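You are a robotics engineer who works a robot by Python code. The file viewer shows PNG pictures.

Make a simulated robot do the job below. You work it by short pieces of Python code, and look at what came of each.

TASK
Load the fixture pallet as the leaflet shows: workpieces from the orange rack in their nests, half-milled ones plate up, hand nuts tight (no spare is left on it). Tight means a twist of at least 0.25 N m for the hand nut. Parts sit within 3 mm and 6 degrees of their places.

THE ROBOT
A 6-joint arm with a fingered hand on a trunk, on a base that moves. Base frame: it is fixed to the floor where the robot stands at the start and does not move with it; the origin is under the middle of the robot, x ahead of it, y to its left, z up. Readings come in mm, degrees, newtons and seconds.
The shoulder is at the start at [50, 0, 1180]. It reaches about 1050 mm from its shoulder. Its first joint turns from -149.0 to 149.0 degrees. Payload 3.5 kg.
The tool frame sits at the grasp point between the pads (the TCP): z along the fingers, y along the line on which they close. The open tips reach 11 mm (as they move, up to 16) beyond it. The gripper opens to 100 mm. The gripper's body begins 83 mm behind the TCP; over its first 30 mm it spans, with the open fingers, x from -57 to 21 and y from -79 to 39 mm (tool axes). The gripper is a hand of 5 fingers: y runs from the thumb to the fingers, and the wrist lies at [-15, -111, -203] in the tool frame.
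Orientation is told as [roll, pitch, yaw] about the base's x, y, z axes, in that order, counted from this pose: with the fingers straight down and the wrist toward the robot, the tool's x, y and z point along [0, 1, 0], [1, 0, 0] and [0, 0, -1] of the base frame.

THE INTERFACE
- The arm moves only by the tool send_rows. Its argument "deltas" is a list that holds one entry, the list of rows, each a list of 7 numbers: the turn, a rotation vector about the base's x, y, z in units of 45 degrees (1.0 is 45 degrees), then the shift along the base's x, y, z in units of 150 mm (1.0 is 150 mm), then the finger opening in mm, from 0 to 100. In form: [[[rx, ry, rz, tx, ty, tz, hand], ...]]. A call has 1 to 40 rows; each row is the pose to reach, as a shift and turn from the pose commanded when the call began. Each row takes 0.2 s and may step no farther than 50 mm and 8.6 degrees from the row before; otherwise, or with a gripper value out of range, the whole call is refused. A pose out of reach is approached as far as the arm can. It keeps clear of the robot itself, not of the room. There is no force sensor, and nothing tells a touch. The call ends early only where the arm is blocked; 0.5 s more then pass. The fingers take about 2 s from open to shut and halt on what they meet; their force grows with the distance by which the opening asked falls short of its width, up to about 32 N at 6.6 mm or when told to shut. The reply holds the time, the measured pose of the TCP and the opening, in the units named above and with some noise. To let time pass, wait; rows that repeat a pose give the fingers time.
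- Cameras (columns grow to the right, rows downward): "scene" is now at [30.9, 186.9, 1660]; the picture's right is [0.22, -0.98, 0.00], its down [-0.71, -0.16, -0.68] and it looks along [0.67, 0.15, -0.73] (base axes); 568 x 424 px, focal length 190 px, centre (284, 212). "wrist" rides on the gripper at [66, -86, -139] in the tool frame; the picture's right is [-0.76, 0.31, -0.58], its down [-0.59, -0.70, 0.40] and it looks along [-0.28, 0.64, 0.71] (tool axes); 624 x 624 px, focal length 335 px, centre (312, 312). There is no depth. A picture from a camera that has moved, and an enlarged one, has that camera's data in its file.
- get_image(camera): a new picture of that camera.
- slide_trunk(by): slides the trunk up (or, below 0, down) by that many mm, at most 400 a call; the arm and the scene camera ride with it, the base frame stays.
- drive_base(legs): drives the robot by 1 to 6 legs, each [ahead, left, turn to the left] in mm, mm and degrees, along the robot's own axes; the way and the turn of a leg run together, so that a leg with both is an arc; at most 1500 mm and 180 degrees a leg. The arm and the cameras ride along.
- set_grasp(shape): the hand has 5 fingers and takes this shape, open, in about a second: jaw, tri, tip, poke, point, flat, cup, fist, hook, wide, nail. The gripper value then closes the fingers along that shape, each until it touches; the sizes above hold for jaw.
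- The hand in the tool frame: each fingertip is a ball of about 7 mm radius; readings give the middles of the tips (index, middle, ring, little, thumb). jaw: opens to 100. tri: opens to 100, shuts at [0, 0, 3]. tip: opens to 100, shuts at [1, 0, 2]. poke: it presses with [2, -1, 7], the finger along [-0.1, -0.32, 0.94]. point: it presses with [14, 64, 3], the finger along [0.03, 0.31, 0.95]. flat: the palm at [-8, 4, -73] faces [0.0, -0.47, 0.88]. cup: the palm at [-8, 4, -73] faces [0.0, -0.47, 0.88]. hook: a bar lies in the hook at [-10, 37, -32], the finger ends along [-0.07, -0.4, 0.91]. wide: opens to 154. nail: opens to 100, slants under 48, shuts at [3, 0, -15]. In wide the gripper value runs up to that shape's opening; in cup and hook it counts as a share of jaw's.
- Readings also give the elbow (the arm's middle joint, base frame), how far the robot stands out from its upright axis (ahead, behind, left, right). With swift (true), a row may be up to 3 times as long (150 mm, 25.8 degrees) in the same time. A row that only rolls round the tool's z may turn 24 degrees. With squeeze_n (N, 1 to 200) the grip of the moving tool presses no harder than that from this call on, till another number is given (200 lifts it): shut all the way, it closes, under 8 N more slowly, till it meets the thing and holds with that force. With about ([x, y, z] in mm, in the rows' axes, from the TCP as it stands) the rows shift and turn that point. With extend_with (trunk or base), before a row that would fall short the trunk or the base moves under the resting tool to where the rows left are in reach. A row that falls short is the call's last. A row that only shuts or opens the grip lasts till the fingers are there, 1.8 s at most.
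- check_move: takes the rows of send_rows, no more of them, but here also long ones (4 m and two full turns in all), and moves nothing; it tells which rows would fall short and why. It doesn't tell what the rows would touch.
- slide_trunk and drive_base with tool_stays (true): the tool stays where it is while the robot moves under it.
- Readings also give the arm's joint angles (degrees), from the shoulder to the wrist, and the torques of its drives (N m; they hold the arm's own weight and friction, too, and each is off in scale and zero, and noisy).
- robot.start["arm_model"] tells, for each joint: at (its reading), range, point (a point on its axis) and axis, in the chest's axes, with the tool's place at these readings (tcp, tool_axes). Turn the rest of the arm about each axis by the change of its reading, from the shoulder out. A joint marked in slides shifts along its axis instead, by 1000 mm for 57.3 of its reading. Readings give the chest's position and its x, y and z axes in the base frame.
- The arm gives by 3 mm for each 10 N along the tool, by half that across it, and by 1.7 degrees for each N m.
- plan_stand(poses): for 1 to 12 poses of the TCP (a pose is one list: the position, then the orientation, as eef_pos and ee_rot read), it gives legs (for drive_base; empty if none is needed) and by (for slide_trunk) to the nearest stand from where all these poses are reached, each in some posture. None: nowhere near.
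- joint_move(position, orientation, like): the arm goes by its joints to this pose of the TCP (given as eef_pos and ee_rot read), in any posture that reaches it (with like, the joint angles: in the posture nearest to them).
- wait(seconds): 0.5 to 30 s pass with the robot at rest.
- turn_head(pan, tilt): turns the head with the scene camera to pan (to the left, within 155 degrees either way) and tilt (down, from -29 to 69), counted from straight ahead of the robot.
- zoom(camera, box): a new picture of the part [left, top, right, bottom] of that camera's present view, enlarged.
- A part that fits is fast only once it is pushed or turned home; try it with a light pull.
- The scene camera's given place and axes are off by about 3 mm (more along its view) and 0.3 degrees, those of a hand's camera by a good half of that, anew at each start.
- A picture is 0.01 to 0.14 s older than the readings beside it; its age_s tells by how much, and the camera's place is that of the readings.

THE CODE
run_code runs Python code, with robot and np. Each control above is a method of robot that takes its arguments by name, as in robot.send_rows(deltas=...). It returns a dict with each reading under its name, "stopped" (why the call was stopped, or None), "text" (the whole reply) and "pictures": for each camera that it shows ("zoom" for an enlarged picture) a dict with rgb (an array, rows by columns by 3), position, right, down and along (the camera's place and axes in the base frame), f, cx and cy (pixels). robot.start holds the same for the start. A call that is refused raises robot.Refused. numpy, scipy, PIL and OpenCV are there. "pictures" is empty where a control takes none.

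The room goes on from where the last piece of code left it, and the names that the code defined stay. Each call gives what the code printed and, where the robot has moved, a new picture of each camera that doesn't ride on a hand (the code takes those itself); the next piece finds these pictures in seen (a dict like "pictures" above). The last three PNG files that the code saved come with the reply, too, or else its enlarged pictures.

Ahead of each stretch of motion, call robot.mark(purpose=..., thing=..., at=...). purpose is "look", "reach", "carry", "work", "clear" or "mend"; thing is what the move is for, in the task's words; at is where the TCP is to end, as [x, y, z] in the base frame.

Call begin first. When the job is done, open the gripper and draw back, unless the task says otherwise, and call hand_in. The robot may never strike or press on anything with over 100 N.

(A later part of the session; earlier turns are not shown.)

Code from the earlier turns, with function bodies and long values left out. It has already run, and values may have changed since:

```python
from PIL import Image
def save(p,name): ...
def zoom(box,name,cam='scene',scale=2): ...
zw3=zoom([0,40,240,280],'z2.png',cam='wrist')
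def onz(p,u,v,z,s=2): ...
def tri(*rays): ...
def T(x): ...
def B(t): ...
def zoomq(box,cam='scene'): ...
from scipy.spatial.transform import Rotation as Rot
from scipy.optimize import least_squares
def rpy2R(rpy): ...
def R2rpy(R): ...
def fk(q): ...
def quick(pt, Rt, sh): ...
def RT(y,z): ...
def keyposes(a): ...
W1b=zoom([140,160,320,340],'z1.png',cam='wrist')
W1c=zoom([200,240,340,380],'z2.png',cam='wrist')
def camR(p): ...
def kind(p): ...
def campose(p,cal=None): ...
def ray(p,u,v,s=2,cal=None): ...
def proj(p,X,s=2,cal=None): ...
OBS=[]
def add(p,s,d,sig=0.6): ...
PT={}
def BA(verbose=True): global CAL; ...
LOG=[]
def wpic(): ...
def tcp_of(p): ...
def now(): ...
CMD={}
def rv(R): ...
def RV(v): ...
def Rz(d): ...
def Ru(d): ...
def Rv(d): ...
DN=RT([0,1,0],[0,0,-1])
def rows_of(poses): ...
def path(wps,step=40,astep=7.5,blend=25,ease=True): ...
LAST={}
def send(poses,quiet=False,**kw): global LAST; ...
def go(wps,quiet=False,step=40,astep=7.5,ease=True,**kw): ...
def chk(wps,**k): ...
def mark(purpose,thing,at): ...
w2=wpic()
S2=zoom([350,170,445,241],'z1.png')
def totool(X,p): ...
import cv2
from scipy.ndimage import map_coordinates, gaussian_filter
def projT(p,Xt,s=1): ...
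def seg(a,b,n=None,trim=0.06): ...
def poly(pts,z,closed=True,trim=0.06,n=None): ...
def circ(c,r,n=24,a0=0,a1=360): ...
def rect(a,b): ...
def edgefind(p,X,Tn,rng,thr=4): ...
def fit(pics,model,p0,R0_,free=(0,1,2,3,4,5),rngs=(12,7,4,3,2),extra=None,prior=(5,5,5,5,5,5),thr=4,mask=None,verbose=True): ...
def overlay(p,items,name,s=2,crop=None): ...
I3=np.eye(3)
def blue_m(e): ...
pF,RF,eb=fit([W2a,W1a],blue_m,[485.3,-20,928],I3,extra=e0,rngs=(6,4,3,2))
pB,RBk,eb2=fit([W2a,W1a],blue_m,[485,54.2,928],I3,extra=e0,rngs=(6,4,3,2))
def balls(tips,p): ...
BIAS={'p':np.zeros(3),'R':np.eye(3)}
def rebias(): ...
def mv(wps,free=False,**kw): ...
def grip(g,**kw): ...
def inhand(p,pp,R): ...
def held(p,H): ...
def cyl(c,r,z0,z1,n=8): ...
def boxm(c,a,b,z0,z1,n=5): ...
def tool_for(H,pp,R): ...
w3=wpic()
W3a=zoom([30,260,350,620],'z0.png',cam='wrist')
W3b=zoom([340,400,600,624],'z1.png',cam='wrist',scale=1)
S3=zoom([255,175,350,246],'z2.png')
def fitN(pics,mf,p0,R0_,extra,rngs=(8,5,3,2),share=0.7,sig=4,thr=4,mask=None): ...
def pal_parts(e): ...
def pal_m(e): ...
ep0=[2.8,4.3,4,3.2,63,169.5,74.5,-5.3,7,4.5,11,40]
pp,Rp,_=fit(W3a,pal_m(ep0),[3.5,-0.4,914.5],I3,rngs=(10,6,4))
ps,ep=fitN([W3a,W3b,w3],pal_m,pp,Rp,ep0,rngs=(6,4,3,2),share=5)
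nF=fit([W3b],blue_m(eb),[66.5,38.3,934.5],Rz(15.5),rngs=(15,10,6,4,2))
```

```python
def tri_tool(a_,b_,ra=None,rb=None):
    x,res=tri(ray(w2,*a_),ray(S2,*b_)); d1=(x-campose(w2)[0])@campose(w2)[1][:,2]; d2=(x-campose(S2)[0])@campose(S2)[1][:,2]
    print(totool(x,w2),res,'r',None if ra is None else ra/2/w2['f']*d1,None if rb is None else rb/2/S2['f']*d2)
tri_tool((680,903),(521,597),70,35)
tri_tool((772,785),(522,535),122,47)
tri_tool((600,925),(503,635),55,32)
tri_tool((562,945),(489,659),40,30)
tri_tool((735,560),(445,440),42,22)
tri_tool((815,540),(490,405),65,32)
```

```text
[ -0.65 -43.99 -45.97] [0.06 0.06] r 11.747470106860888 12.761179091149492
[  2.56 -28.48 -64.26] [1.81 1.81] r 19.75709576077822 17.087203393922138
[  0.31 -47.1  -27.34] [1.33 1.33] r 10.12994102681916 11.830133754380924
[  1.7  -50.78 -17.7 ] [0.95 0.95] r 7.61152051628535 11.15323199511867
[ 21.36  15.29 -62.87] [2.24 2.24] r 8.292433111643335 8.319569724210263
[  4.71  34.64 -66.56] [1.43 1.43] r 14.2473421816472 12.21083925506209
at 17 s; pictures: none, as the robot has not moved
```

```python
PAL=np.array([1.7,-1.0,914.5])
ep[7]=-5.3; ep[8]=7
PP=pal_parts(ep)
def palfit(p,keys=None,guess=None,rngs=(12,7,4,2),**k):
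    m=np.vstack([PP[k_] for k_ in (keys or PP)])
    return fit(p,m,PAL if guess is None else guess,I3,rngs=rngs,prior=(3,3,3,.25,.25,.25),**k)[:2]
nrel=nF[0]-ps[1][0]; print(nrel)
nP=PAL+nrel; nR=nF[1]
yawn=np.degrees(np.arctan2(nR[1,0],nR[0,0])); print(yawn)
gR=Rz(yawn)@Ru(8)@DN
gp=nP+nR@np.array([-20,0,-2.0])
print('thumb',gp+gR@np.array([0.6,-40.5,2.9]),'idx',gp+gR@np.array([7.5,39.5,4.3]))
mark('mend','blue nest',gp)
hov=gp-gR[:,2]*30
mv([([-80,43,1000],None,64),([hov[0]-20,hov[1],1003],gR,None),(hov,gR,None,25)])
W4=zoomq([100,220,440,560],'wrist')
pa,Ra=palfit(W4,keys=['s2','p2','edge','rF','rB','gF','bB'])
pp,R,_=fit(W4,blue_m(eb),nP+(pa-PAL),nR,rngs=(15,10,6,4,2))
overlay(W4,[(pal_m(ep),pa,Ra),(blue_m(eb),pp,R)],'z0.png',s=1.6)
```

```text
[64.1  36.99 18.7 ]
15.804685218616356
thumb [ 56.69  -7.47 922.84] idx [ 28.42  67.07 932.59]
at [ 46.43  28.3  961.78] miss [-1.15  1.42  0.72] rot miss [ 0.12 -0.01  0.27] gap 65.1 q [-22.9, 87.0, 0.0, 8.4, -7.1, -42.1, 10.2] t 18.6
fit [  0.57  -1.02 916.12] rot [-0.53 -0.16  0.07] extra [] inl 86/253 med 0.40
fit [ 63.76  37.7  933.64] rot [0.13 0.1  0.19] extra [] inl 120/248 med 0.07
at 19 s; pictures: scene, z0.png
```

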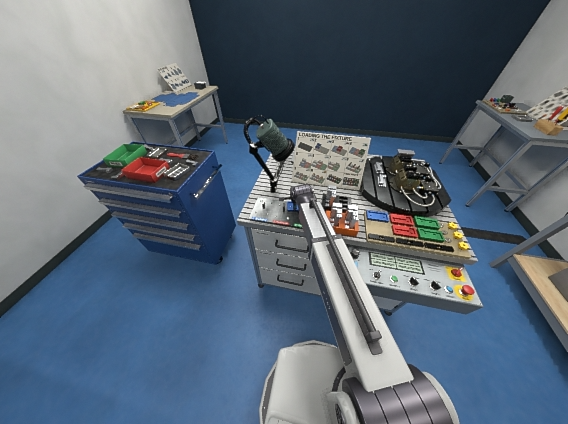

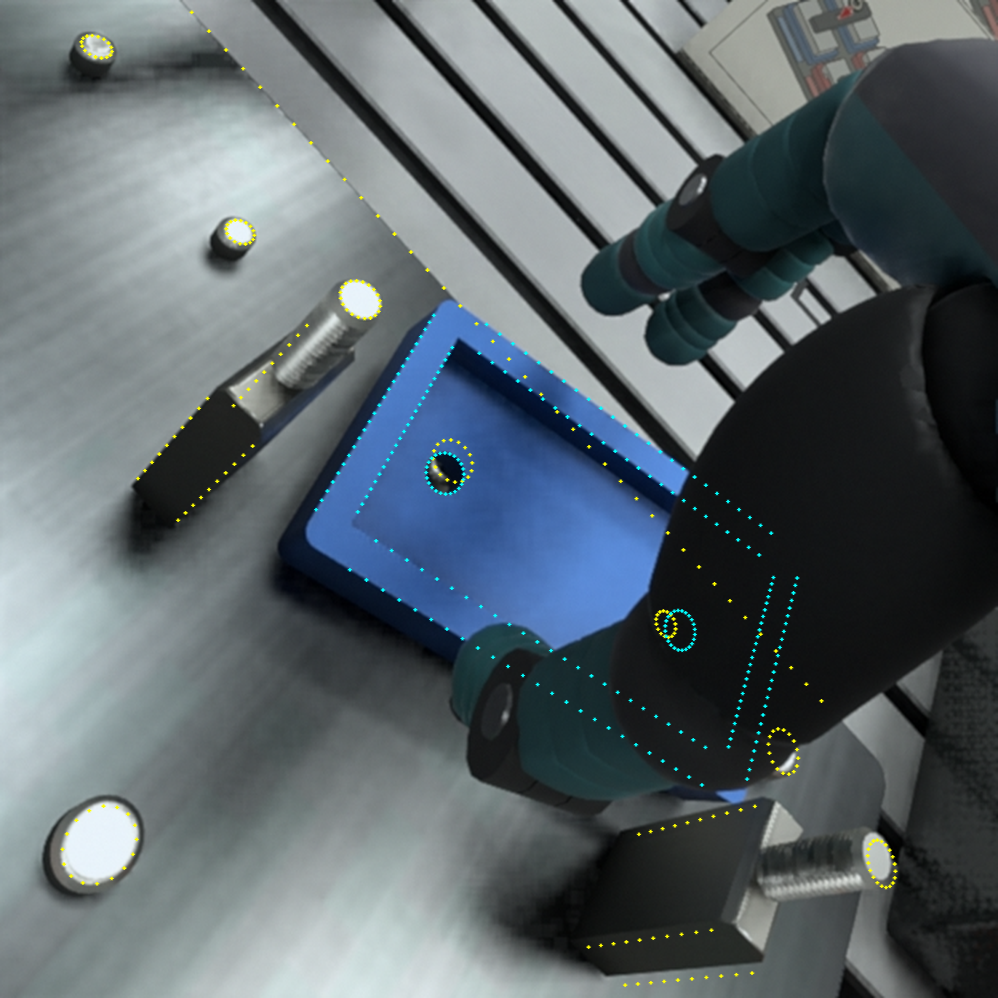

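```python
rebias(); nP,nR=pp,R
gp=nP+nR@np.array([-20,0.3,-2.3])
mv([(gp,gR,None,14)])
grip(0,squeeze_n=200)
BOX=[110,230,400,520]
def look(model,H,rngs=(15,10,6,4,2),box=None,**k):
    W=zoomq(box or BOX,'wrist'); pp,R,_=fit(W,model,*held(W,H),rngs=rngs,**k); H=inhand(W,pp,R)
    print('H',H[0],np.degrees(rv(DN@H[1]))); return W,H
H=(gR.T@(nP-gp),gR.T@nR)
W,H=look(blue_m(eb),H)
mv([(gp+[0,0,14],gR,None,10)]); print(LAST['fingertips'],LAST['joint torques'])
W,H=look(blue_m(eb),H)
r=robot.wait(seconds=1.5); print(r['finger_gap'],r['fingertips'],r['joint torques'])
W,H=look(blue_m(eb),H)
overlay(W,[(blue_m(eb),*held(W,H))],'z0.png',s=1.3)
```

```text
at [ 45.5   32.65 934.91] miss [ 1.18 -0.23  3.35] rot miss [ 0.03 -0.04  0.04] gap 65.2 q [-23.0, 84.5, 0.0, 8.9, -7.6, -39.7, 10.8] t 19.6
grip gap 58.3 tips [[9.1, 32.1, 4.2], [-9.2, 31.9, 3.7], [-23.7, -16.5, -41.2], [-32.2, -16.5, -49.3], [0.5, -37.7, 3.3]] at [ 44.96  32.15 932.85] t 20.9
fit [ 65.02  36.41 934.39] rot [-0.13 -0.19 -0.62] extra [] inl 135/248 med 0.14
H [-20.46  -1.18  -1.68] [ 2.57  0.17 -0.46]
at [ 45.76  32.17 946.57] miss [ 1.43 -0.71  1.  ] rot miss [ 0.16 -0.02  0.02] gap 42.6 q [-22.9, 85.6, 0.0, 8.8, -7.3, -40.8, 10.5] t 22.0
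[[8.3, 30.3, 4.9], [-9.2, 30.3, 3.3], [-22.6, -20.0, -48.9], [-30.5, -17.1, -57.2], [-0.4, -34.8, 2.8]] [-0.08, 19.23, 2.11, -1.96, -0.09, 0.79, 0.08]
fit [ 66.02  37.37 945.56] rot [-0.78  4.5   0.03] extra [] inl 122/248 med 0.19
H [-20.91  -0.67   0.95] [ 3.03  4.66 -1.17]
42.1 [[8.3, 30.3, 4.9], [-9.2, 30.3, 3.3], [-23.0, -19.6, -54.3], [-31.7, -17.1, -62.5], [0.1, -34.1, 3.5]] [0.04, 19.03, 1.78, -2.19, -0.08, 0.85, 0.13]
fit [ 66.06  37.05 945.03] rot [0.04 0.06 0.03] extra [] inl 124/248 med 0.20
H [-20.9   -0.66   0.99] [ 3.08  4.71 -1.14]
at 23 s; pictures: scene, z0.png
```

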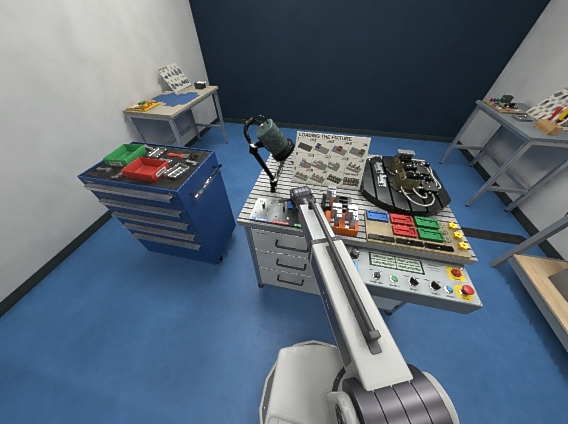

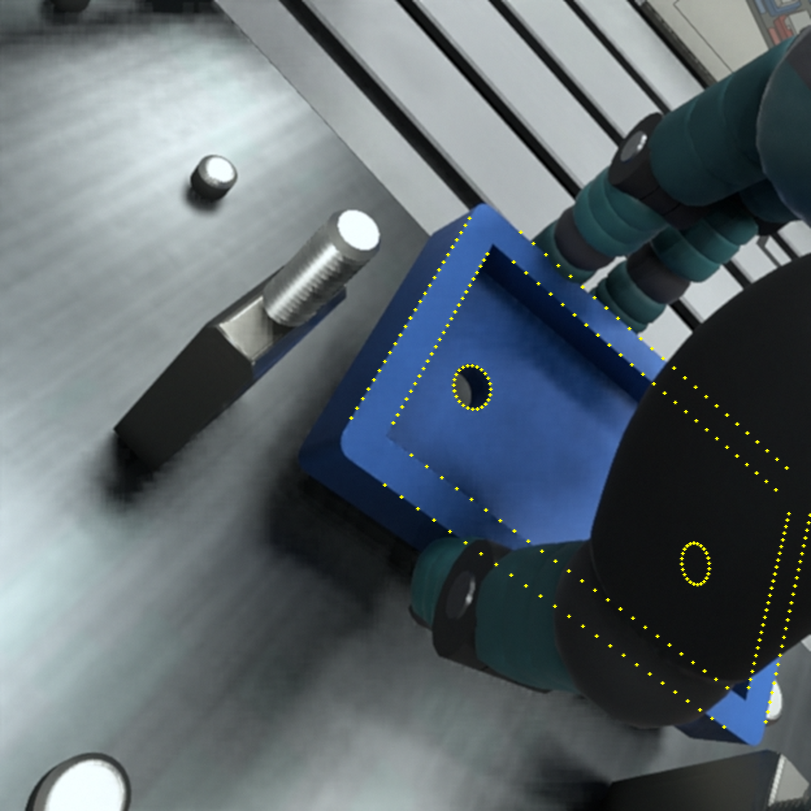

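```python
mark('carry','blue nest',[-131,43,928])
tp_,tR=tool_for(H,PAL+[-112,44,14+18],I3); print(tp_)
mv([([46,33,975],None,None,22),([35,40,1002],None,None,25),([-110,44,1004],tR,None,32),([tp_[0],tp_[1],990],tR,None,25),(tp_,tR,None,20)])
print(LAST['fingertips'])
W,H=look(blue_m(eb),H)
W5=zoomq([60,240,460,624],'wrist')
pa,Ra=palfit(W5,keys=['s1','p1','edge','bF','rF'])
overlay(W5,[(pal_m(ep),pa,Ra),(blue_m(eb),*held(W5,H))],'z0.png',s=1.8)
```

```text
[-131.21   43.24  945.74]
at [-129.41   41.86  947.31] miss [ 1.8  -1.39  1.57] rot miss [ 0.1  -0.    0.06] gap 41.1 q [-37.4, 88.3, 0.0, 17.2, -25.2, -63.8, 40.8] t 26.2
[[8.3, 30.3, 4.9], [-8.6, 30.3, 5.6], [-22.9, -20.3, -55.4], [-31.7, -17.1, -62.5], [-0.7, -33.8, 2.3]]
fit [-107.62   42.6   947.79] rot [-0.54  1.1   1.69] extra [] inl 112/248 med 0.21
H [-21.77   0.31   1.29] [2.62 5.77 0.6 ]
fit [  1.47  -1.09 916.22] rot [-0.86 -0.12  0.41] extra [] inl 77/189 med 0.37
at 26 s; pictures: scene, z0.png
```

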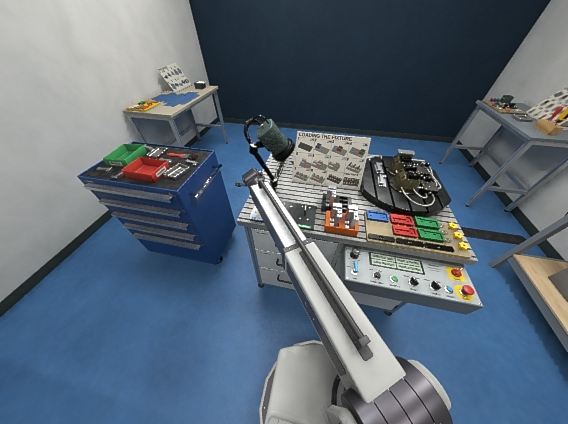

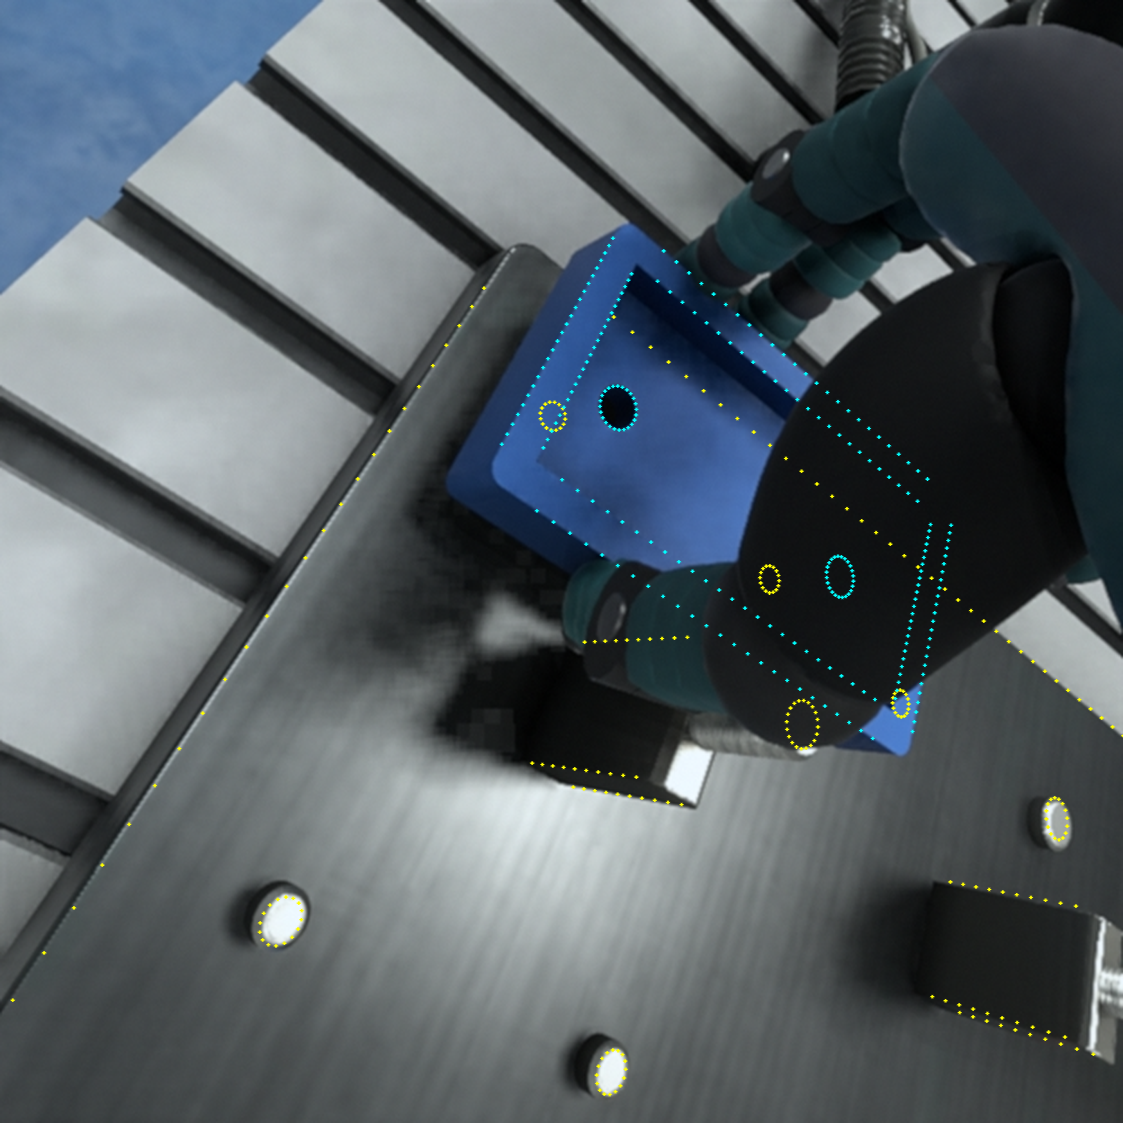

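```python
PINS={'pbBL':(-144,44,4.2,2.85),'pbBR':(-80,44,4.2,2.85),'pbFL':(-144,-44,4.2,2.85),'pbFR':(-80,-44,4.2,2.85),
'prBL':(-32,38.7,4.2,2.85),'prBR':(32,38.7,4.2,4.7),'prFL':(-32,-49.3,4.2,2.85),'prFR':(32,-49.3,4.2,4.7),
'pgBL':(92,51,4.2,2.85),'pgBR':(132,51,4.2,4.7),'pgFL':(92,-37,4.2,2.85),'pgFR':(132,-37,4.2,4.7),'st1':(-112,0,62.7,3),'st2':(0,0,62.7,3),'st3':(112,0,62.7,3)}
def disc(p,X,r,uv0=None,rng=3):
    """refine the image centre of a horizontal disc"""
    c=circ(X,r,24); uv=projT(p,c[:,:3]); cen=projT(p,np.array(X,float)); rel=uv-cen
    if '_g' not in p: p['_g']=gaussian_filter(p['rgb'].astype(float),(0.8,0.8,0))
    im=p['_g'].mean(2); c0=cen if uv0 is None else np.array(uv0,float)
    nrm=rel/np.linalg.norm(rel,axis=1,keepdims=True); best=None
    def score(c_,s):
        qi=c_[:,None]+rel*s-nrm*1.2-0.5; qo=c_[:,None]+rel*s+nrm*1.2-0.5
        dI=map_coordinates(im,[qi[...,1],qi[...,0]],order=1,mode='nearest')-map_coordinates(im,[qo[...,1],qo[...,0]],order=1,mode='nearest')
        return (np.sign(dI)*np.sqrt(np.abs(dI))).mean(1)
    for st,rg in ((0.75,rng),(0.15,0.9)):
        g=np.arange(-rg,rg+.01,st); C=c0+np.stack(np.meshgrid(g,g),-1).reshape(-1,2); best=(-1e9,)
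        for s in (0.93,1,1.07):
            sc=score(C,s); i=sc.argmax()
            if sc[i]>best[0]: best=(sc[i],C[i],s)
        c0=best[1]
    return best[1],best[0]
POB=[]
man=[(W3a,2,{'pbBL':(646,270),'pbBR':(966,483),'pbFL':(198,868),'pbFR':(698,1105),'st1':(837,550)}),(W3b,1,{'st2':(299,452)}),
(W4,1.6,{'pbBR':(96,46),'prBL':(238,231),'st2':(360,299),'prFR':(100,841),'st3':(879,861)}),(W5,1.8,{'pbFL':(282,918),'pbFR':(611,1070),'prBR':(1057,822)})]
for p,s,d in man:
    for k,uv in d.items():
        c,sc=disc(p,PAL+PINS[k][:3],PINS[k][3],np.array(uv)/s); POB.append((k,p,c)); print(k,c*s-uv,round(sc,1),end='; ')
for o in OBS:
    if o[0] in PINS and o[1] is not W3a and not(o[0]=='st1' and o[1] is zw3): POB.append((o[0],o[1],np.array(o[2:4])))
views=list(dict.fromkeys(tuple(o[1]['position']) for o in POB)); print(len(views))
def pins_of(e):
    dr,dg,hs,su,vv=e[:5]; D={}
    for nm,v in (('B',vv),('F',-vv)):
        D['pb'+nm+'L']=(-su-32,v,4.2); D['pb'+nm+'R']=(-su+32,v,4.2); D['pr'+nm+'L']=(-32+e[5],v+dr,4.2); D['pr'+nm+'R']=(32+e[6],v+dr,4.2); D['pg'+nm+'L']=(su-20+e[7],v+dg,4.2); D['pg'+nm+'R']=(su+20+e[8],v+dg,4.2)
    for i in range(3): D['st%d'%(i+1)]=((i-1)*su,0,hs)
    return D
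def fun(x,full=False):
    D=pins_of(x[:9]); out=[]
    for k,p,c in POB:
        i=views.index(tuple(p['position'])); q=x[9+6*i:15+6*i]
        out.append((projT(p,PAL+q[:3]+RV(np.radians(q[3:]))@np.array(D[k]))-c)/0.5)
    Q=x[9:].reshape(-1,6)
    if full: return out
    return np.concatenate(out+[((Q-Q.mean(0))/[1.5,1.5,1.5,.15,.15,.15]).ravel(),Q.mean(0)[3:5]/0.15])
s=least_squares(fun,np.concatenate([[-5.3,7,62.7,112,44,0,0,0,0],np.zeros(6*len(views))]),loss='soft_l1')
print(s.x[:9]); print(s.x[9:].reshape(-1,6)); print([(o[0],(e*.5).round(1).tolist()) for o,e in zip(POB,fun(s.x,True)) if np.abs(e).max()>1.5])
```

```text
pbBL [ 0.9 -0.6] 9.9; pbBR [3.3 0.3] 9.5; pbFL [1.2 0.3] 9.2; pbFR [0.6 1.8] 9.5; st1 [1.2 1.2] 8.6; st2 [ 0.9  -0.15] 8.6; pbBR [1.68 1.2 ] 7.5; prBL [0.48 1.2 ] 8.6; st2 [0.72 0.48] 9.6; prFR [0.72 1.44] 9.1; st3 [-1.68 -4.8 ] 9.1; pbFL [2.43 1.35] 9.6; pbFR [0.81 1.62] 9.3; prBR [0.81 1.89] 7.7; 6
[ -5.86   6.48  62.89 111.79  43.99  -0.    -0.2   -0.1   -0.19]
[[ 1.32  0.61  1.21 -0.09  0.07  0.25]
 [-1.25  0.88  0.74 -0.19 -0.06  0.37]
 [ 0.29 -0.34  1.39 -0.07  0.03  0.16]
 [-0.93 -0.86  0.48  0.03  0.02  0.09]
 [-0.02  0.7   0.39 -0.05  0.    0.15]
 [-0.16 -0.43  0.7  -0.01  0.08  0.2 ]]
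[('prFR', [0.2, 1.0]), ('st1', [-0.5, -1.5])]
at 26 s; pictures: none, as the robot has not moved
```

```python
PD=pins_of([-5.87,6.48,62.9,111.8,44,0,-0.1,-0.1,-0.1])
for k in PINS: PINS[k]=(*PD[k],PINS[k][3])
PAL=np.array([1.7,-0.9,915.2]); PALR=Rz(0.2)
def palloc(p,keys=None,verbose=True,rng=12):
    keys=keys or list(PINS); x=np.zeros(6); Hh,Ww=p['rgb'].shape[:2]
    def pose(x): return PAL+x[:3],RV(np.radians(x[3:]))@PALR
    for rg in (rng,3):
        pp,R=pose(x); ob=[]
        for k in keys:
            X=pp+R@np.array(PINS[k][:3]); c=projT(p,X)
            if not(8<c[0]<Ww-8 and 8<c[1]<Hh-8) or (B(X)-p['position'])@p['along']<20: continue
            c,sc=disc(p,X,PINS[k][3],rng=rg)
            if sc>5.5: ob.append((k,c))
        def fun(x):
            pp,R=pose(x); return np.concatenate([(projT(p,pp+R@np.array(PINS[k][:3]))-c)/0.5 for k,c in ob]+[x/[2,2,2,.12,.12,.15]])
        s=least_squares(fun,x,loss='cauchy',f_scale=2); x=s.x
    if verbose: print('pallet',x,{k:round(float(np.linalg.norm(s.fun[2*i:2*i+2])*.5),1) for i,(k,c) in enumerate(ob)})
    return pose(x)
def pinm(): return np.vstack([circ(v[:3],v[3],16) for v in PINS.values()])
pa,Ra=palloc(W5)
def rel(W,H,pa,Ra,place):
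    pp,R=held(W,H); d=Ra.T@(pp-pa)-place; print('off place',d,'rot',np.degrees(rv(Ra.T@R))); return d
place=np.array([-111.8,44,14.])
rel(W5,H,pa,Ra,place)
rebias()
tp_,tR=tool_for(H,pa+Ra@(place+[0,0,7.5]),Ra)
mv([(tp_,tR,None,10)])
W,H=look(blue_m(eb),H,rngs=(8,5,3,2))
W5=zoomq([60,240,460,624],'wrist'); pa,Ra=palloc(W5); rel(W5,H,pa,Ra,place)
```

```text
pallet [ 0.33 -0.41  0.65 -0.04  0.03 -0.03] {'pbFL': 0.2, 'pbFR': 0.4, 'prBR': 0.2}
off place [ 2.26  0.2  17.91] rot [-0.4   1.07  1.59]
at [-132.52   43.49  935.4 ] miss [-0.84  1.24 -1.09] rot miss [-0.12  0.25 -0.11] gap 41.5 q [-37.9, 87.4, 0.0, 17.5, -27.1, -64.4, 43.4] t 27.4
fit [-111.02   43.33  936.17] rot [ 0.06 -0.05 -0.59] extra [] inl 117/248 med 0.20
H [-21.47   0.05   1.3 ] [2.66 5.73 0.01]
pallet [-0.11  1.21 -0.39 -0.16  0.08  0.05] {'pbFL': 0.1, 'pbFR': 0.3, 'prBL': 0.2, 'prBR': 0.3, 'st1': 0.2}
off place [-0.65 -0.55  7.32] rot [ 0.07  0.15 -0.78]
at 27 s; pictures: scene, 090_zoom.png, 091_zoom.png
```

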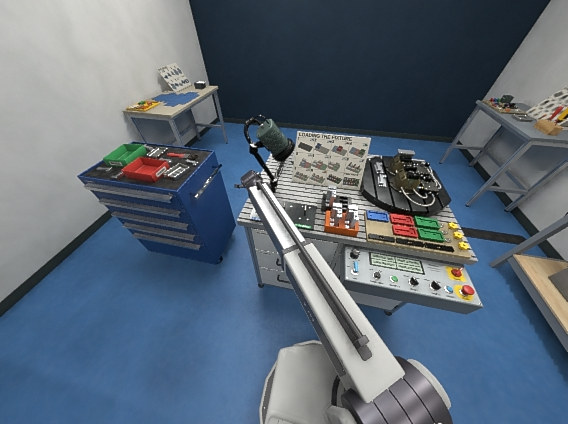

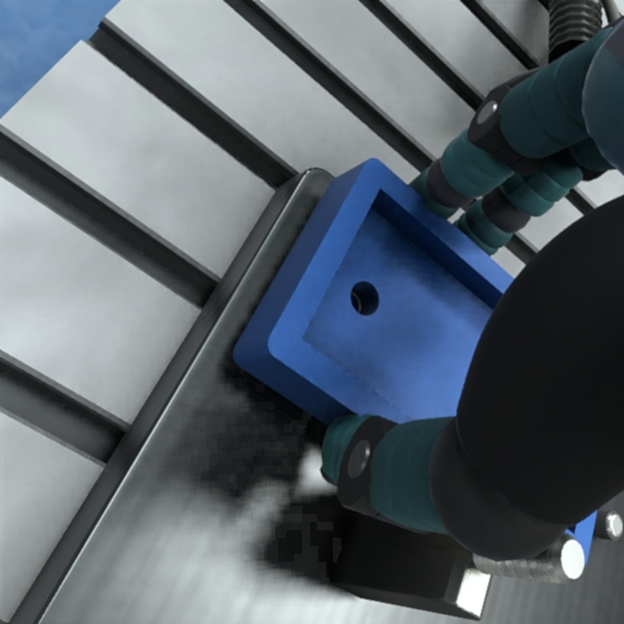

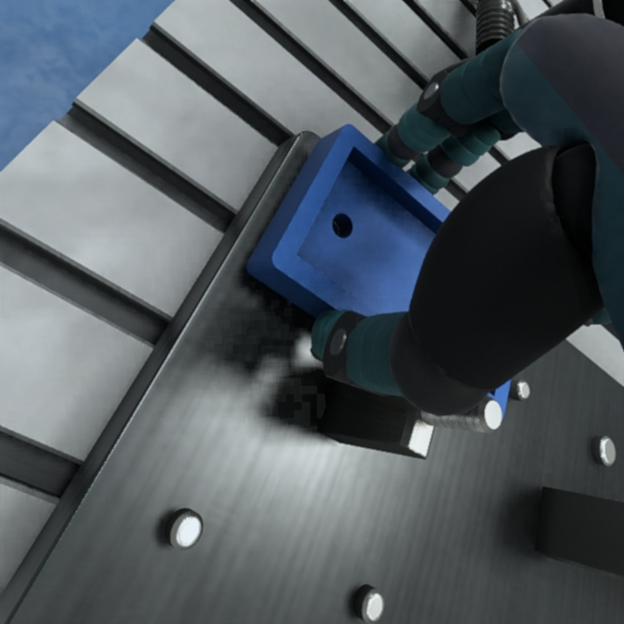

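```python
def blank_png(): Image.fromarray(np.zeros((4,4,3),np.uint8)).save('z0.png')
rebias()
t1,tR=tool_for(H,pa+Ra@(place+[0,0,5]),Ra); t2,_=tool_for(H,pa+Ra@(place+[0,0,-0.7]),Ra)
mv([(t1,tR,None,3),(t2,tR,None,3)])
W,H=look(blue_m(eb),H,rngs=(8,5,3,2))
W5=zoomq([60,240,460,624],'wrist'); pa,Ra=palloc(W5); rel(W5,H,pa,Ra,place)
overlay(W,[(blue_m(eb),*held(W,H))],'z0.png',s=1)
```

```text
at [-130.69   44.11  928.68] miss [1.19 0.38 1.35] rot miss [ 0.22 -0.25 -0.06] gap 41.5 q [-37.9, 86.9, 0.0, 17.4, -27.2, -63.6, 42.7] t 28.4
fit [-109.15   44.3   929.48] rot [-0.08  0.09 -0.05] extra [] inl 108/248 med 0.18
H [-21.51   0.14   1.41] [ 2.58  5.82 -0.04]
pallet [ 0.62  1.57  0.1  -0.03  0.01 -0.02] {'pbBL': 0.4, 'pbFL': 0.3, 'prBL': 0.2, 'st1': 0.2}
off place [ 0.47 -0.02  0.19] rot [ 0.01 -0.1  -0.05]
at 28 s; pictures: scene, z0.png
```

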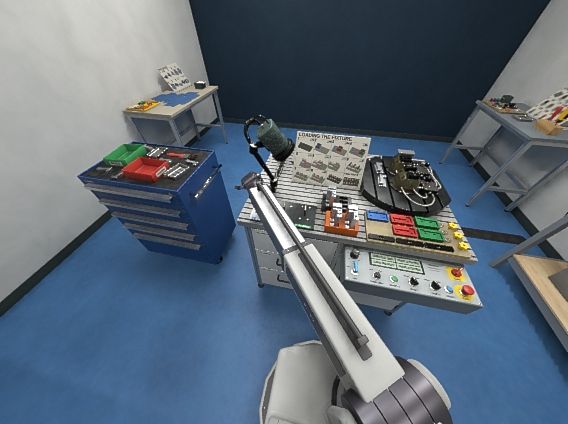

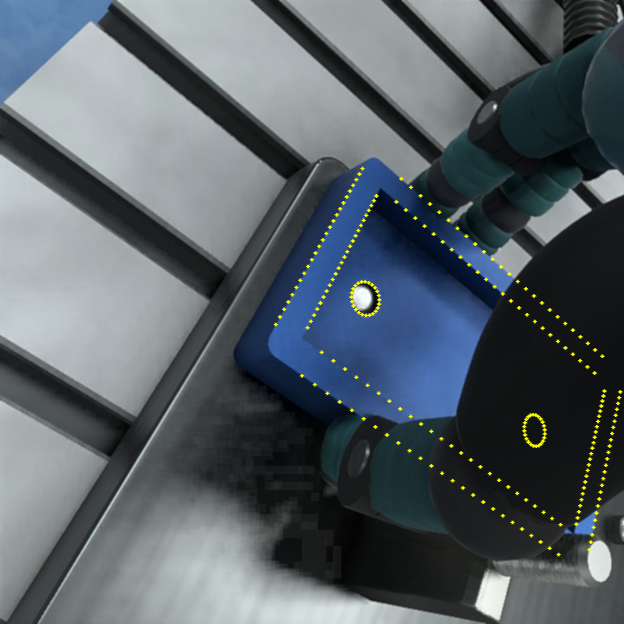

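```python
p_,R_=now()
mark('clear','blue nest',[p_[0],p_[1],1000])
grip(65)
mv([(p_+[-2,0,30],None,None,20),(p_+[-2,0,75],None,None,35)],ease=False)
W6=zoomq([60,200,460,600],'wrist'); pa,Ra=palloc(W6)
pp,R,_=fit(W6,blue_m(eb),pa+Ra@place,Ra); print('seat',Ra.T@(pp-pa)-place)
mark('reach','blue nest',[509,55.7,926])
mv([([-40,44,1035],DN,66),([150,50,1050],DN,66),([420,55,1050],DN,66),([495,55.7,1010],DN,66),([509,55.7,960],DN,66,30)],step=48)
W=zoomq(BOX,'wrist'); pp,R,_=fit(W,blue_m(eb),pB,I3,rngs=(15,10,6,4,2))
overlay(W,[(blue_m(eb),pp,R)],'z0.png',s=1)
```

```text
grip gap 65.8 tips [[8.0, 39.3, 2.6], [-8.8, 40.1, 3.8], [-22.9, -17.6, -43.0], [-33.0, -15.9, -51.1], [0.3, -40.6, 2.6]] at [-131.09   43.5   927.37] t 29.9
at [-132.24   43.83 1005.98] miss [ 0.45 -0.28  2.3 ] rot miss [ 0.18 -0.3  -0.03] gap 65.7 q [-37.9, 92.5, 0.0, 17.5, -26.1, -68.6, 40.0] t 31.1
pallet [ 0.08  0.23  1.32 -0.1   0.16 -0.04] {'pbBL': 0.1, 'pbBR': 0.9, 'pbFL': 0.2, 'pbFR': 0.1, 'prBR': 0.1, 'pgBL': 0.8, 'pgBR': 0.3, 'st2': 0.4}
fit [-109.84   42.8   930.65] rot [-0.11 -0.28 -0.05] extra [] inl 168/248 med 0.09
seat [ 0.26 -0.24 -0.1 ]
at [510.26  55.11 961.89] miss [ 1.26 -0.59  1.89] rot miss [-0.31 -0.14 -0.01] gap 65.7 q [16.1, 88.6, 0.0, 9.8, 11.9, -53.4, -20.4] t 35.1
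fit [484.42  55.78 930.31] rot [-0.31  0.02  0.96] extra [] inl 241/248 med 0.14
at 35 s; pictures: scene, z0.png
```

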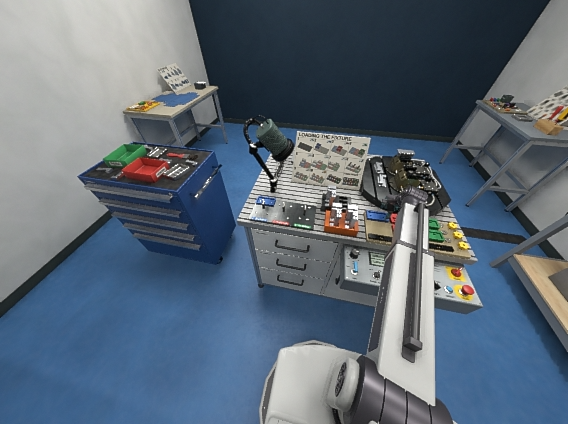

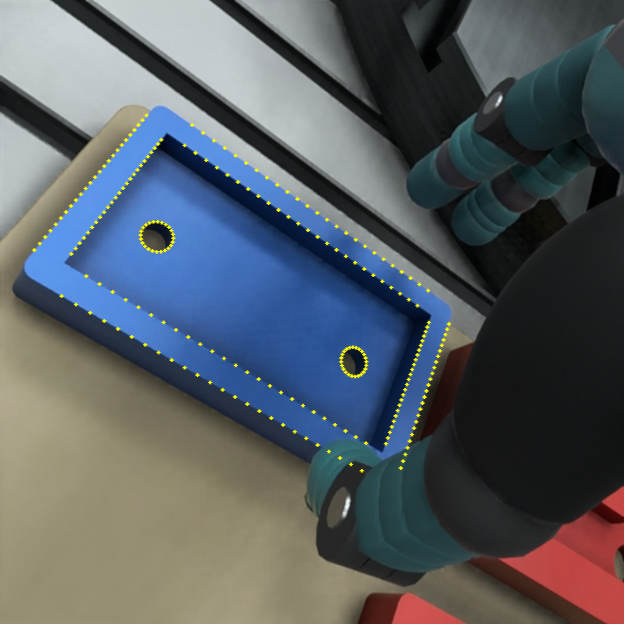

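```python
def yaw_of(R): return np.degrees(np.arctan2(R[1,0],R[0,0]))
def pick_nest(model,pp,R,off,dz=-2.3,dy=1.0,lift=25,settle=1.5):
    rebias(); Ry=Rz(yaw_of(R)); gp=pp+Ry@np.array([off,dy,dz]); gR=Ry@DN
    mv([(gp+[0,0,16],gR,None,20),(gp,gR,None,12)])
    grip(0,squeeze_n=200); r=robot.wait(seconds=settle); print(r['finger_gap'],r['fingertips'])
    H=(gR.T@(pp-gp),gR.T@R); W,H=look(model,H)
    return gp,gR,H
gp,gR,H=pick_nest(blue_m(eb),pp,R,24)
mark('carry','blue nest',[-86,-44,927])
mv([(gp+[0,0,25],None,None,14)]); print(LAST['fingertips'])
W,H=look(blue_m(eb),H)
overlay(W,[(blue_m(eb),*held(W,H))],'z0.png',s=1)
```

```text
at [508.75  56.79 926.95] miss [ 0.35 -0.39 -1.06] rot miss [ 0.11 -0.07 -0.2 ] gap 65.7 q [16.0, 85.6, 0.0, 9.9, 13.3, -50.3, -22.2] t 36.1
grip gap 49.7 tips [[7.9, 33.1, 4.7], [-9.5, 31.9, 3.4], [-22.7, -19.2, -48.4], [-30.8, -17.6, -58.4], [1.0, -32.7, 2.9]] at [509.72  56.16 928.48] t 37.8
48.8 [[7.9, 33.1, 4.7], [-9.5, 31.9, 3.4], [-22.0, -20.0, -55.0], [-32.1, -17.3, -63.9], [1.0, -32.7, 2.9]]
fit [485.6   58.24 929.92] rot [ 0.4  -0.11 -1.78] extra [] inl 188/248 med 0.17
H [23.85  2.48 -1.68] [ 0.08 -0.09 -1.78]
at [507.88  57.47 951.69] miss [-0.53  0.29 -1.32] rot miss [ 0.23 -0.21 -0.16] gap 47.7 q [15.9, 87.7, 0.0, 9.8, 12.7, -52.2, -21.5] t 40.9
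[[8.8, 32.0, 4.7], [-7.8, 31.7, 4.6], [-22.0, -20.0, -55.0], [-32.1, -17.3, -63.9], [-1.4, -31.9, 3.1]]
fit [484.39  58.18 952.16] rot [ 0.28 -1.81  3.27] extra [] inl 188/248 med 0.18
H [23.47  1.04 -0.55] [ 0.38 -1.89  1.49]
at 41 s; pictures: scene, z0.png
```

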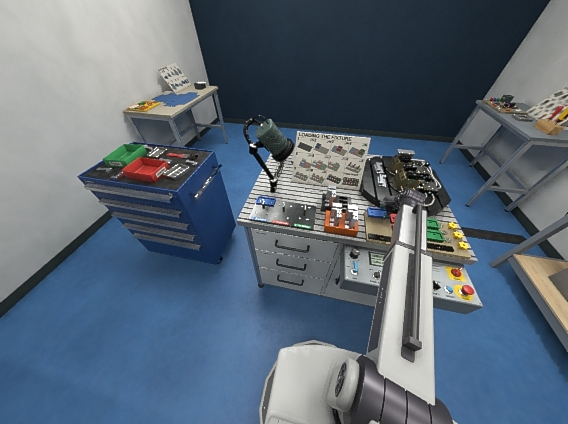

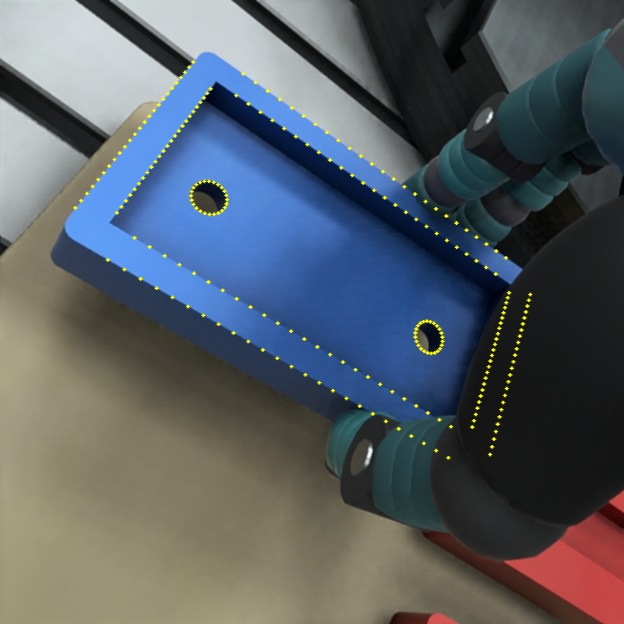

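```python
from scipy.ndimage import gaussian_filter1d
def path(wps,step=40,astep=7.5,ease=True,sm=0.6):
    P=[(CMD['p'],CMD['R'],CMD['g'],step)]
    for w in wps:
        P.append((np.array(w[0],float) if w[0] is not None else P[-1][0], w[1] if w[1] is not None else P[-1][1], w[2] if w[2] is not None else P[-1][2], w[3] if len(w)>3 else step))
    S=[0]
    for A_,B_ in zip(P[:-1],P[1:]):
        S.append(S[-1]+max(np.linalg.norm(B_[0]-A_[0])/B_[3],np.degrees(np.linalg.norm(rv(B_[1]@A_[1].T)))/astep,0.05))
    m=max(4,int(S[-1]*20)); s=np.linspace(0,S[-1],m+1)
    Q=[Rot.from_matrix(q[1]).as_quat() for q in P]
    for i in range(1,len(Q)):
        if Q[i]@Q[i-1]<0: Q[i]=-Q[i]
    from scipy.spatial.transform import Slerp
    qs=Slerp(S,Rot.from_quat(Q))(np.clip(s,0,S[-1])).as_quat()
    for i in range(1,len(qs)):
        if qs[i]@qs[i-1]<0: qs[i]=-qs[i]
    X=np.hstack([np.stack([np.interp(s,S,[q[0][k] for q in P]) for k in range(3)],1),qs]); G=np.interp(s,S,[q[2] for q in P])
    if sm and S[-1]>2.5:
        k=min(m,int(sm*20*3)); Xp=np.vstack([2*X[0]-X[k:0:-1],X,2*X[-1]-X[-2:-k-2:-1]]); X=gaussian_filter1d(Xp,sm*20,axis=0,truncate=3)[k:-k]
    if ease and S[-1]>2.5:
        n=int(np.ceil(S[-1]+1.0)); w=np.ones(n); w[0]=0.55; w[-1]=0.45; ts=np.cumsum(w)/w.sum()*S[-1]
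    else:
        n=max(1,int(np.ceil(S[-1]-1e-6))); ts=np.arange(1,n+1)/n*S[-1]
    out=[]
    for t in ts[:-1]:
        x=np.array([np.interp(t,s,X[:,k]) for k in range(7)]); out.append((x[:3],Rot.from_quat(x[3:]).as_matrix(),float(np.interp(t,s,G))))
    return out+[P[-1][:3]]
def carry_nest(H,place,z_over=1052,hover=16):
    tp_,tR=tool_for(H,PAL+PALR@(place+[0,0,hover]),PALR); p0=CMD['p']+BIAS['p']
    u0=p0[0]; wps=[([max(u0-10,470),p0[1],1000 if u0<560 else 975],None,None,25)]
    if u0>560: wps.append(([520,p0[1],1030],None,None))
    wps+=[([460,p0[1]*.8+tp_[1]*.2,z_over-3],None,None),([max(200,tp_[0]+45),tp_[1],z_over],tR,None),([tp_[0]+8,tp_[1],1012],tR,None),([tp_[0],tp_[1],992],tR,None,25),(tp_,tR,None,20)]
    mv(wps,step=36)
def measure(model,H,place,box=[60,200,460,600],rngs=(15,10,6,4,2),keys=None):
    W,H=look(model,H,rngs=rngs); Wp=wpic(); Wp=zoomq(box,'wrist'); pa,Ra=palloc(Wp,keys); rel(Wp,H,pa,Ra,place)
    overlay(Wp,[(pinm(),pa,Ra),(model,*held(Wp,H))],'z0.png',s=1.3); return H,pa,Ra
place=np.array([-111.8,-44,14.])
carry_nest(H,place); print(LAST['fingertips'])
H,pa,Ra=measure(blue_m(eb),H,place,box=[100,100,520,520])
```

```text
at [-86.85 -46.09 943.81] miss [-0.32  0.78 -0.08] rot miss [ 0.34 -0.19 -0.11] gap 46.8 q [-38.4, 87.1, 0.0, 10.5, -25.3, -58.6, 48.1] t 47.0
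[[8.7, 33.2, 4.8], [-9.3, 32.3, 4.4], [-22.0, -20.0, -55.0], [-32.1, -17.3, -63.9], [0.5, -32.3, 2.5]]
fit [-110.14  -43.07  945.11] rot [-0.14  0.09 -2.43] extra [] inl 185/248 med 0.18
H [23.39  2.44 -0.61] [ 0.27 -1.81 -0.94]
pallet [ 0.26  0.63  0.01 -0.03  0.13 -0.08] {'pbBL': 0.2, 'prBL': 1.1, 'prFR': 1.6, 'pgFL': 1.1, 'st1': 0.2}
off place [-0.46  1.41 15.61] rot [ 0.22 -0.24 -2.46]
at 47 s; pictures: scene, z0.png
```

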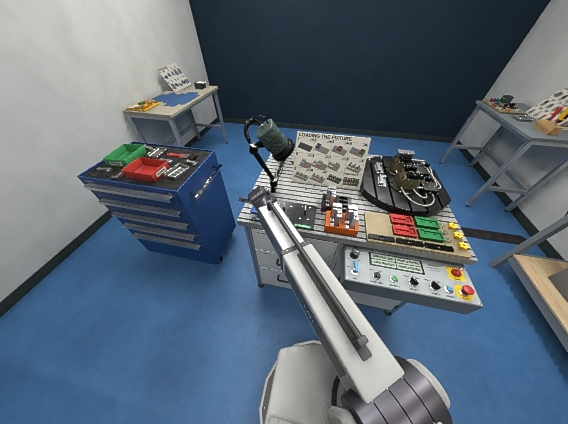

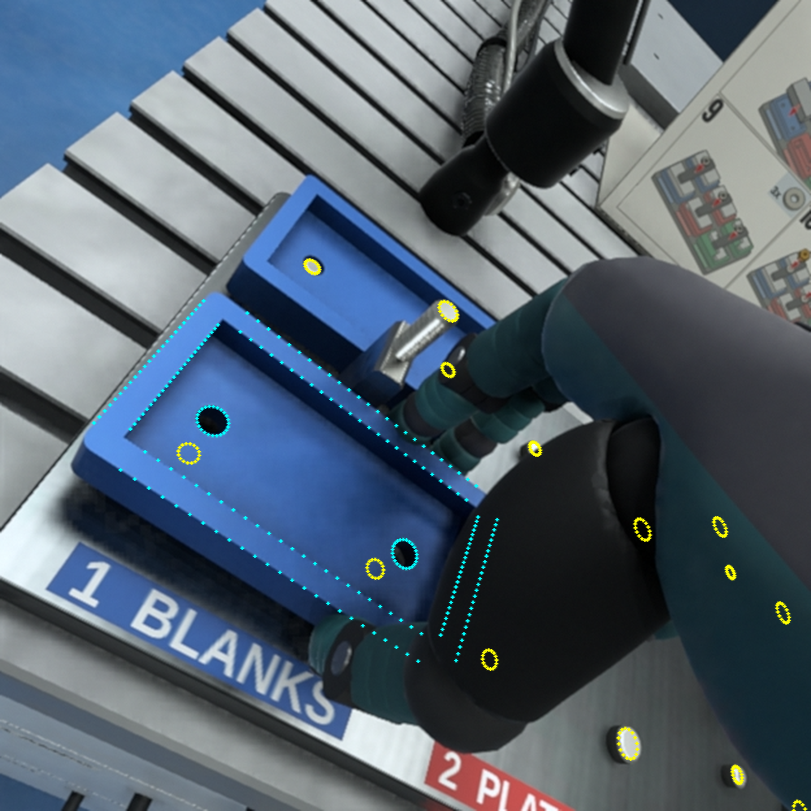

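```python
def seat(H,pa,Ra,place,dz=-0.6,via=6):
    rebias()
    t1,tR=tool_for(H,pa+Ra@(place+[0,0,via]),Ra); t2,_=tool_for(H,pa+Ra@(place+[0,0,dz]),Ra)
    go([(t1-BIAS['p'],BIAS['R'].T@tR,None,5),(t1-BIAS['p']-[0,0,1],None,None,1),(t2-BIAS['p'],None,None,3)],quiet=True,astep=1.5,ease=False)
seat(H,pa,Ra,place)
H,pa,Ra=measure(blue_m(eb),H,place,box=[100,100,520,520])
```

```text
fit [-111.16  -40.24  922.78] rot [ 4.51 -0.42  0.04] extra [] inl 155/248 med 0.31
H [23.69  6.43  6.37] [ 4.78 -2.27 -0.78]
pallet [-0.96  0.93  0.06 -0.02  0.07 -0.09] {'pbBL': 0.3, 'pbFL': 0.3, 'pbFR': 0.3, 'prFR': 0.3}
off place [-0.18  3.94 -6.63] rot [4.76 0.05 0.05]
at 48 s; pictures: scene, z0.png
```

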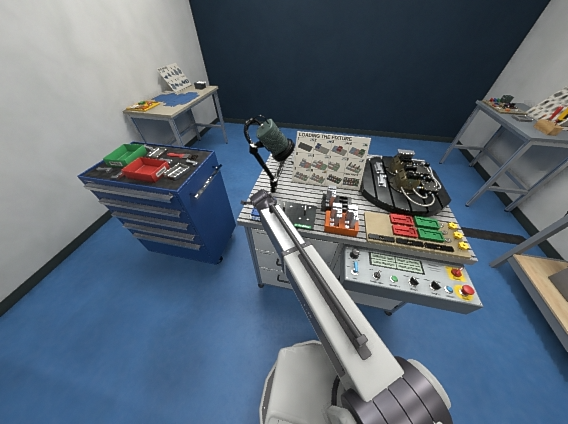

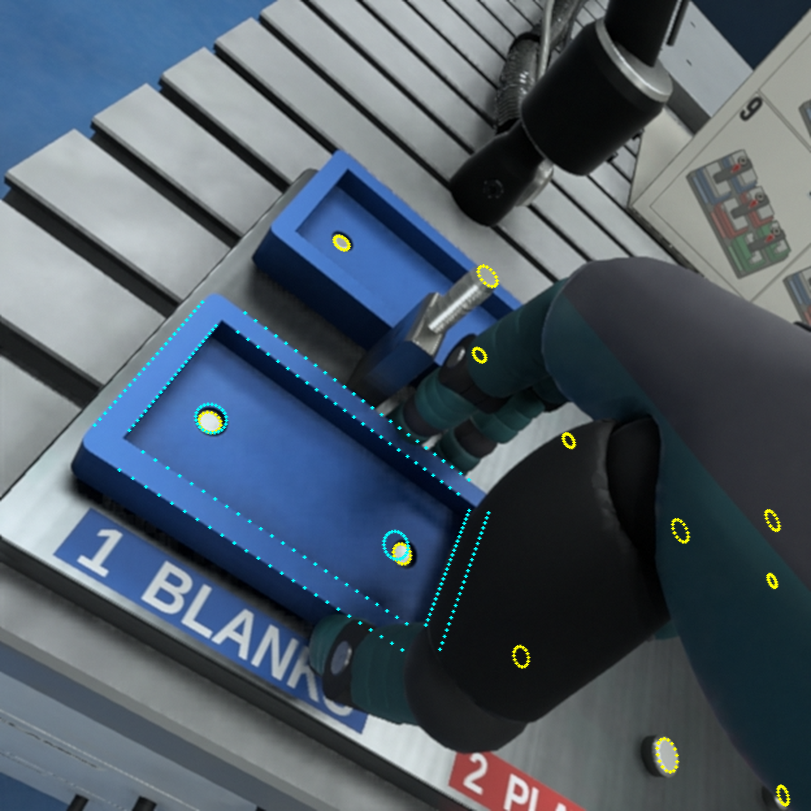

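```python
HM=np.zeros((624,624),np.uint8)
cv2.fillPoly(HM,[(np.array([(780,490),(830,465),(890,475),(1030,540),(1248,610),(1248,1248),(1170,1248),(1125,1120),(1000,1030),(925,925),(890,840),(745,945),(690,975),(620,950),(535,925),(520,860),(560,830),(640,840),(660,780),(730,680),(810,635),(765,590),(762,530)])/2).astype(np.int32)],1)
HM=cv2.dilate(HM,np.ones((7,7),np.uint8))
def hmask(p,e):
    if kind(p)!='wrist': return np.ones(len(e),bool)
    u=np.clip(((e[:,0]-p['cx'])/p['f']*334.9+312).astype(int),0,623); v=np.clip(((e[:,1]-p['cy'])/p['f']*334.9+312).astype(int),0,623)
    return HM[v,u]==0
_fit=fit
def fit(*a,**k):
    k.setdefault('mask',hmask); return _fit(*a,**k)
W=zoomq(BOX,'wrist'); pp,R,_=fit(W,blue_m(eb),pa+Ra@place,Ra,rngs=(5,3,2)); print('seat',Ra.T@(pp-pa)-place,np.degrees(rv(Ra.T@R)))
for k in ['rF_a','rF_b','rF_c','rF_d','rF_e','rF_f','rF_h1','rB_a','rB_h1','gF_a','gF_b','gF_e','gF_f','gB_a','gB_e']:
    if k in PT: print(k,T(PT[k]))
def onzs(p,L,z,s=2): return np.array([T(onz(p,u,v,z,s))[:2] for u,v in L])
print('red',onzs(W1b,[(202,345),(135,403),(226,466),(240,451),(519,665),(595,573),(514,507),(474,553)],928.2).tolist())
print('red outer',onzs(W1b,[(237,259),(79,402),(517,728),(640,575)],928.2).tolist(), onzs(W1b,[(218,431),(475,624)],919.2).tolist())
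print('green',onzs(W1c,[(347,94),(286,175),(594,420),(559,481),(658,558),(732,426),(421,182),(435,162)],934).tolist())
print('green outer',onzs(W1c,[(328,41),(178,238),(676,614),(790,402)],934).tolist(),onzs(W1c,[(406,255),(586,393)],925).tolist())
blank_png()
```

```text
fit [-110.54  -44.24  929.63] rot [ 0.06 -0.04 -0.  ] extra [] inl 170/248 med 0.17
seat [ 0.43 -0.07  0.22] [ 0.06 -0.04 -0.  ]
rF_a [557.21 -17.23 928.47]
rF_c [624.1  -16.61 927.88]
rF_d [624.13   1.41 927.93]
rF_e [646.13   1.04 927.77]
rF_f [646.07 -34.24 928.61]
rF_h1 [569.5  -25.68 919.53]
rB_a [556.94  56.72 928.52]
rB_h1 [569.23  48.43 919.41]
gF_a [669.    -1.26 933.96]
gF_b [687.82  -0.89 933.79]
gF_e [758.32  -5.89 933.26]
gF_f [758.2  -41.57 933.57]
gB_a [672.75  76.15 933.32]
gB_e [761.45  69.27 934.49]
red [[557.3099417534875, -17.207858388644603], [557.2118726411737, -40.45574348555855], [577.4620606395789, -39.22810822663983], [577.2156538484795, -33.80116085798967], [646.20819073755, -34.178316032082165], [646.2234298344471, 0.5102906585508907], [624.1757449082913, 1.1196675328786094], [624.3385322090852, -16.77037376604261]]
red outer [[549.0908202707228, 8.213171100157743], [550.3185125254017, -48.89569017144506], [653.977953094039, -48.28502710582368], [654.013087974516, 8.571728098624138]] [[569.5706945981111, -25.66032473258803], [633.3878205899301, -25.056146518798272]]
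green [[668.9255026044631, -0.8159180315847555], [669.0069824029393, -24.261174878248656], [735.7320126561584, -25.680367535008358], [735.9576672303459, -41.55265464311588], [757.8474639903691, -41.888317025831974], [758.0196646681327, -6.587340708659806], [687.8984727451628, -6.429266695540158], [687.8683975274681, -0.6034455947048382]]
green outer [[660.9331839441435, 6.34487650649355], [661.4591782810706, -49.33866996005248], [765.4662851638767, -49.46316454100987], [765.4735104067701, 7.137320947640858]] [[693.6607795573304, -14.203664595114684], [733.6311973784066, -14.024455130285405]]
at 48 s; pictures: none, as the robot has not moved
```

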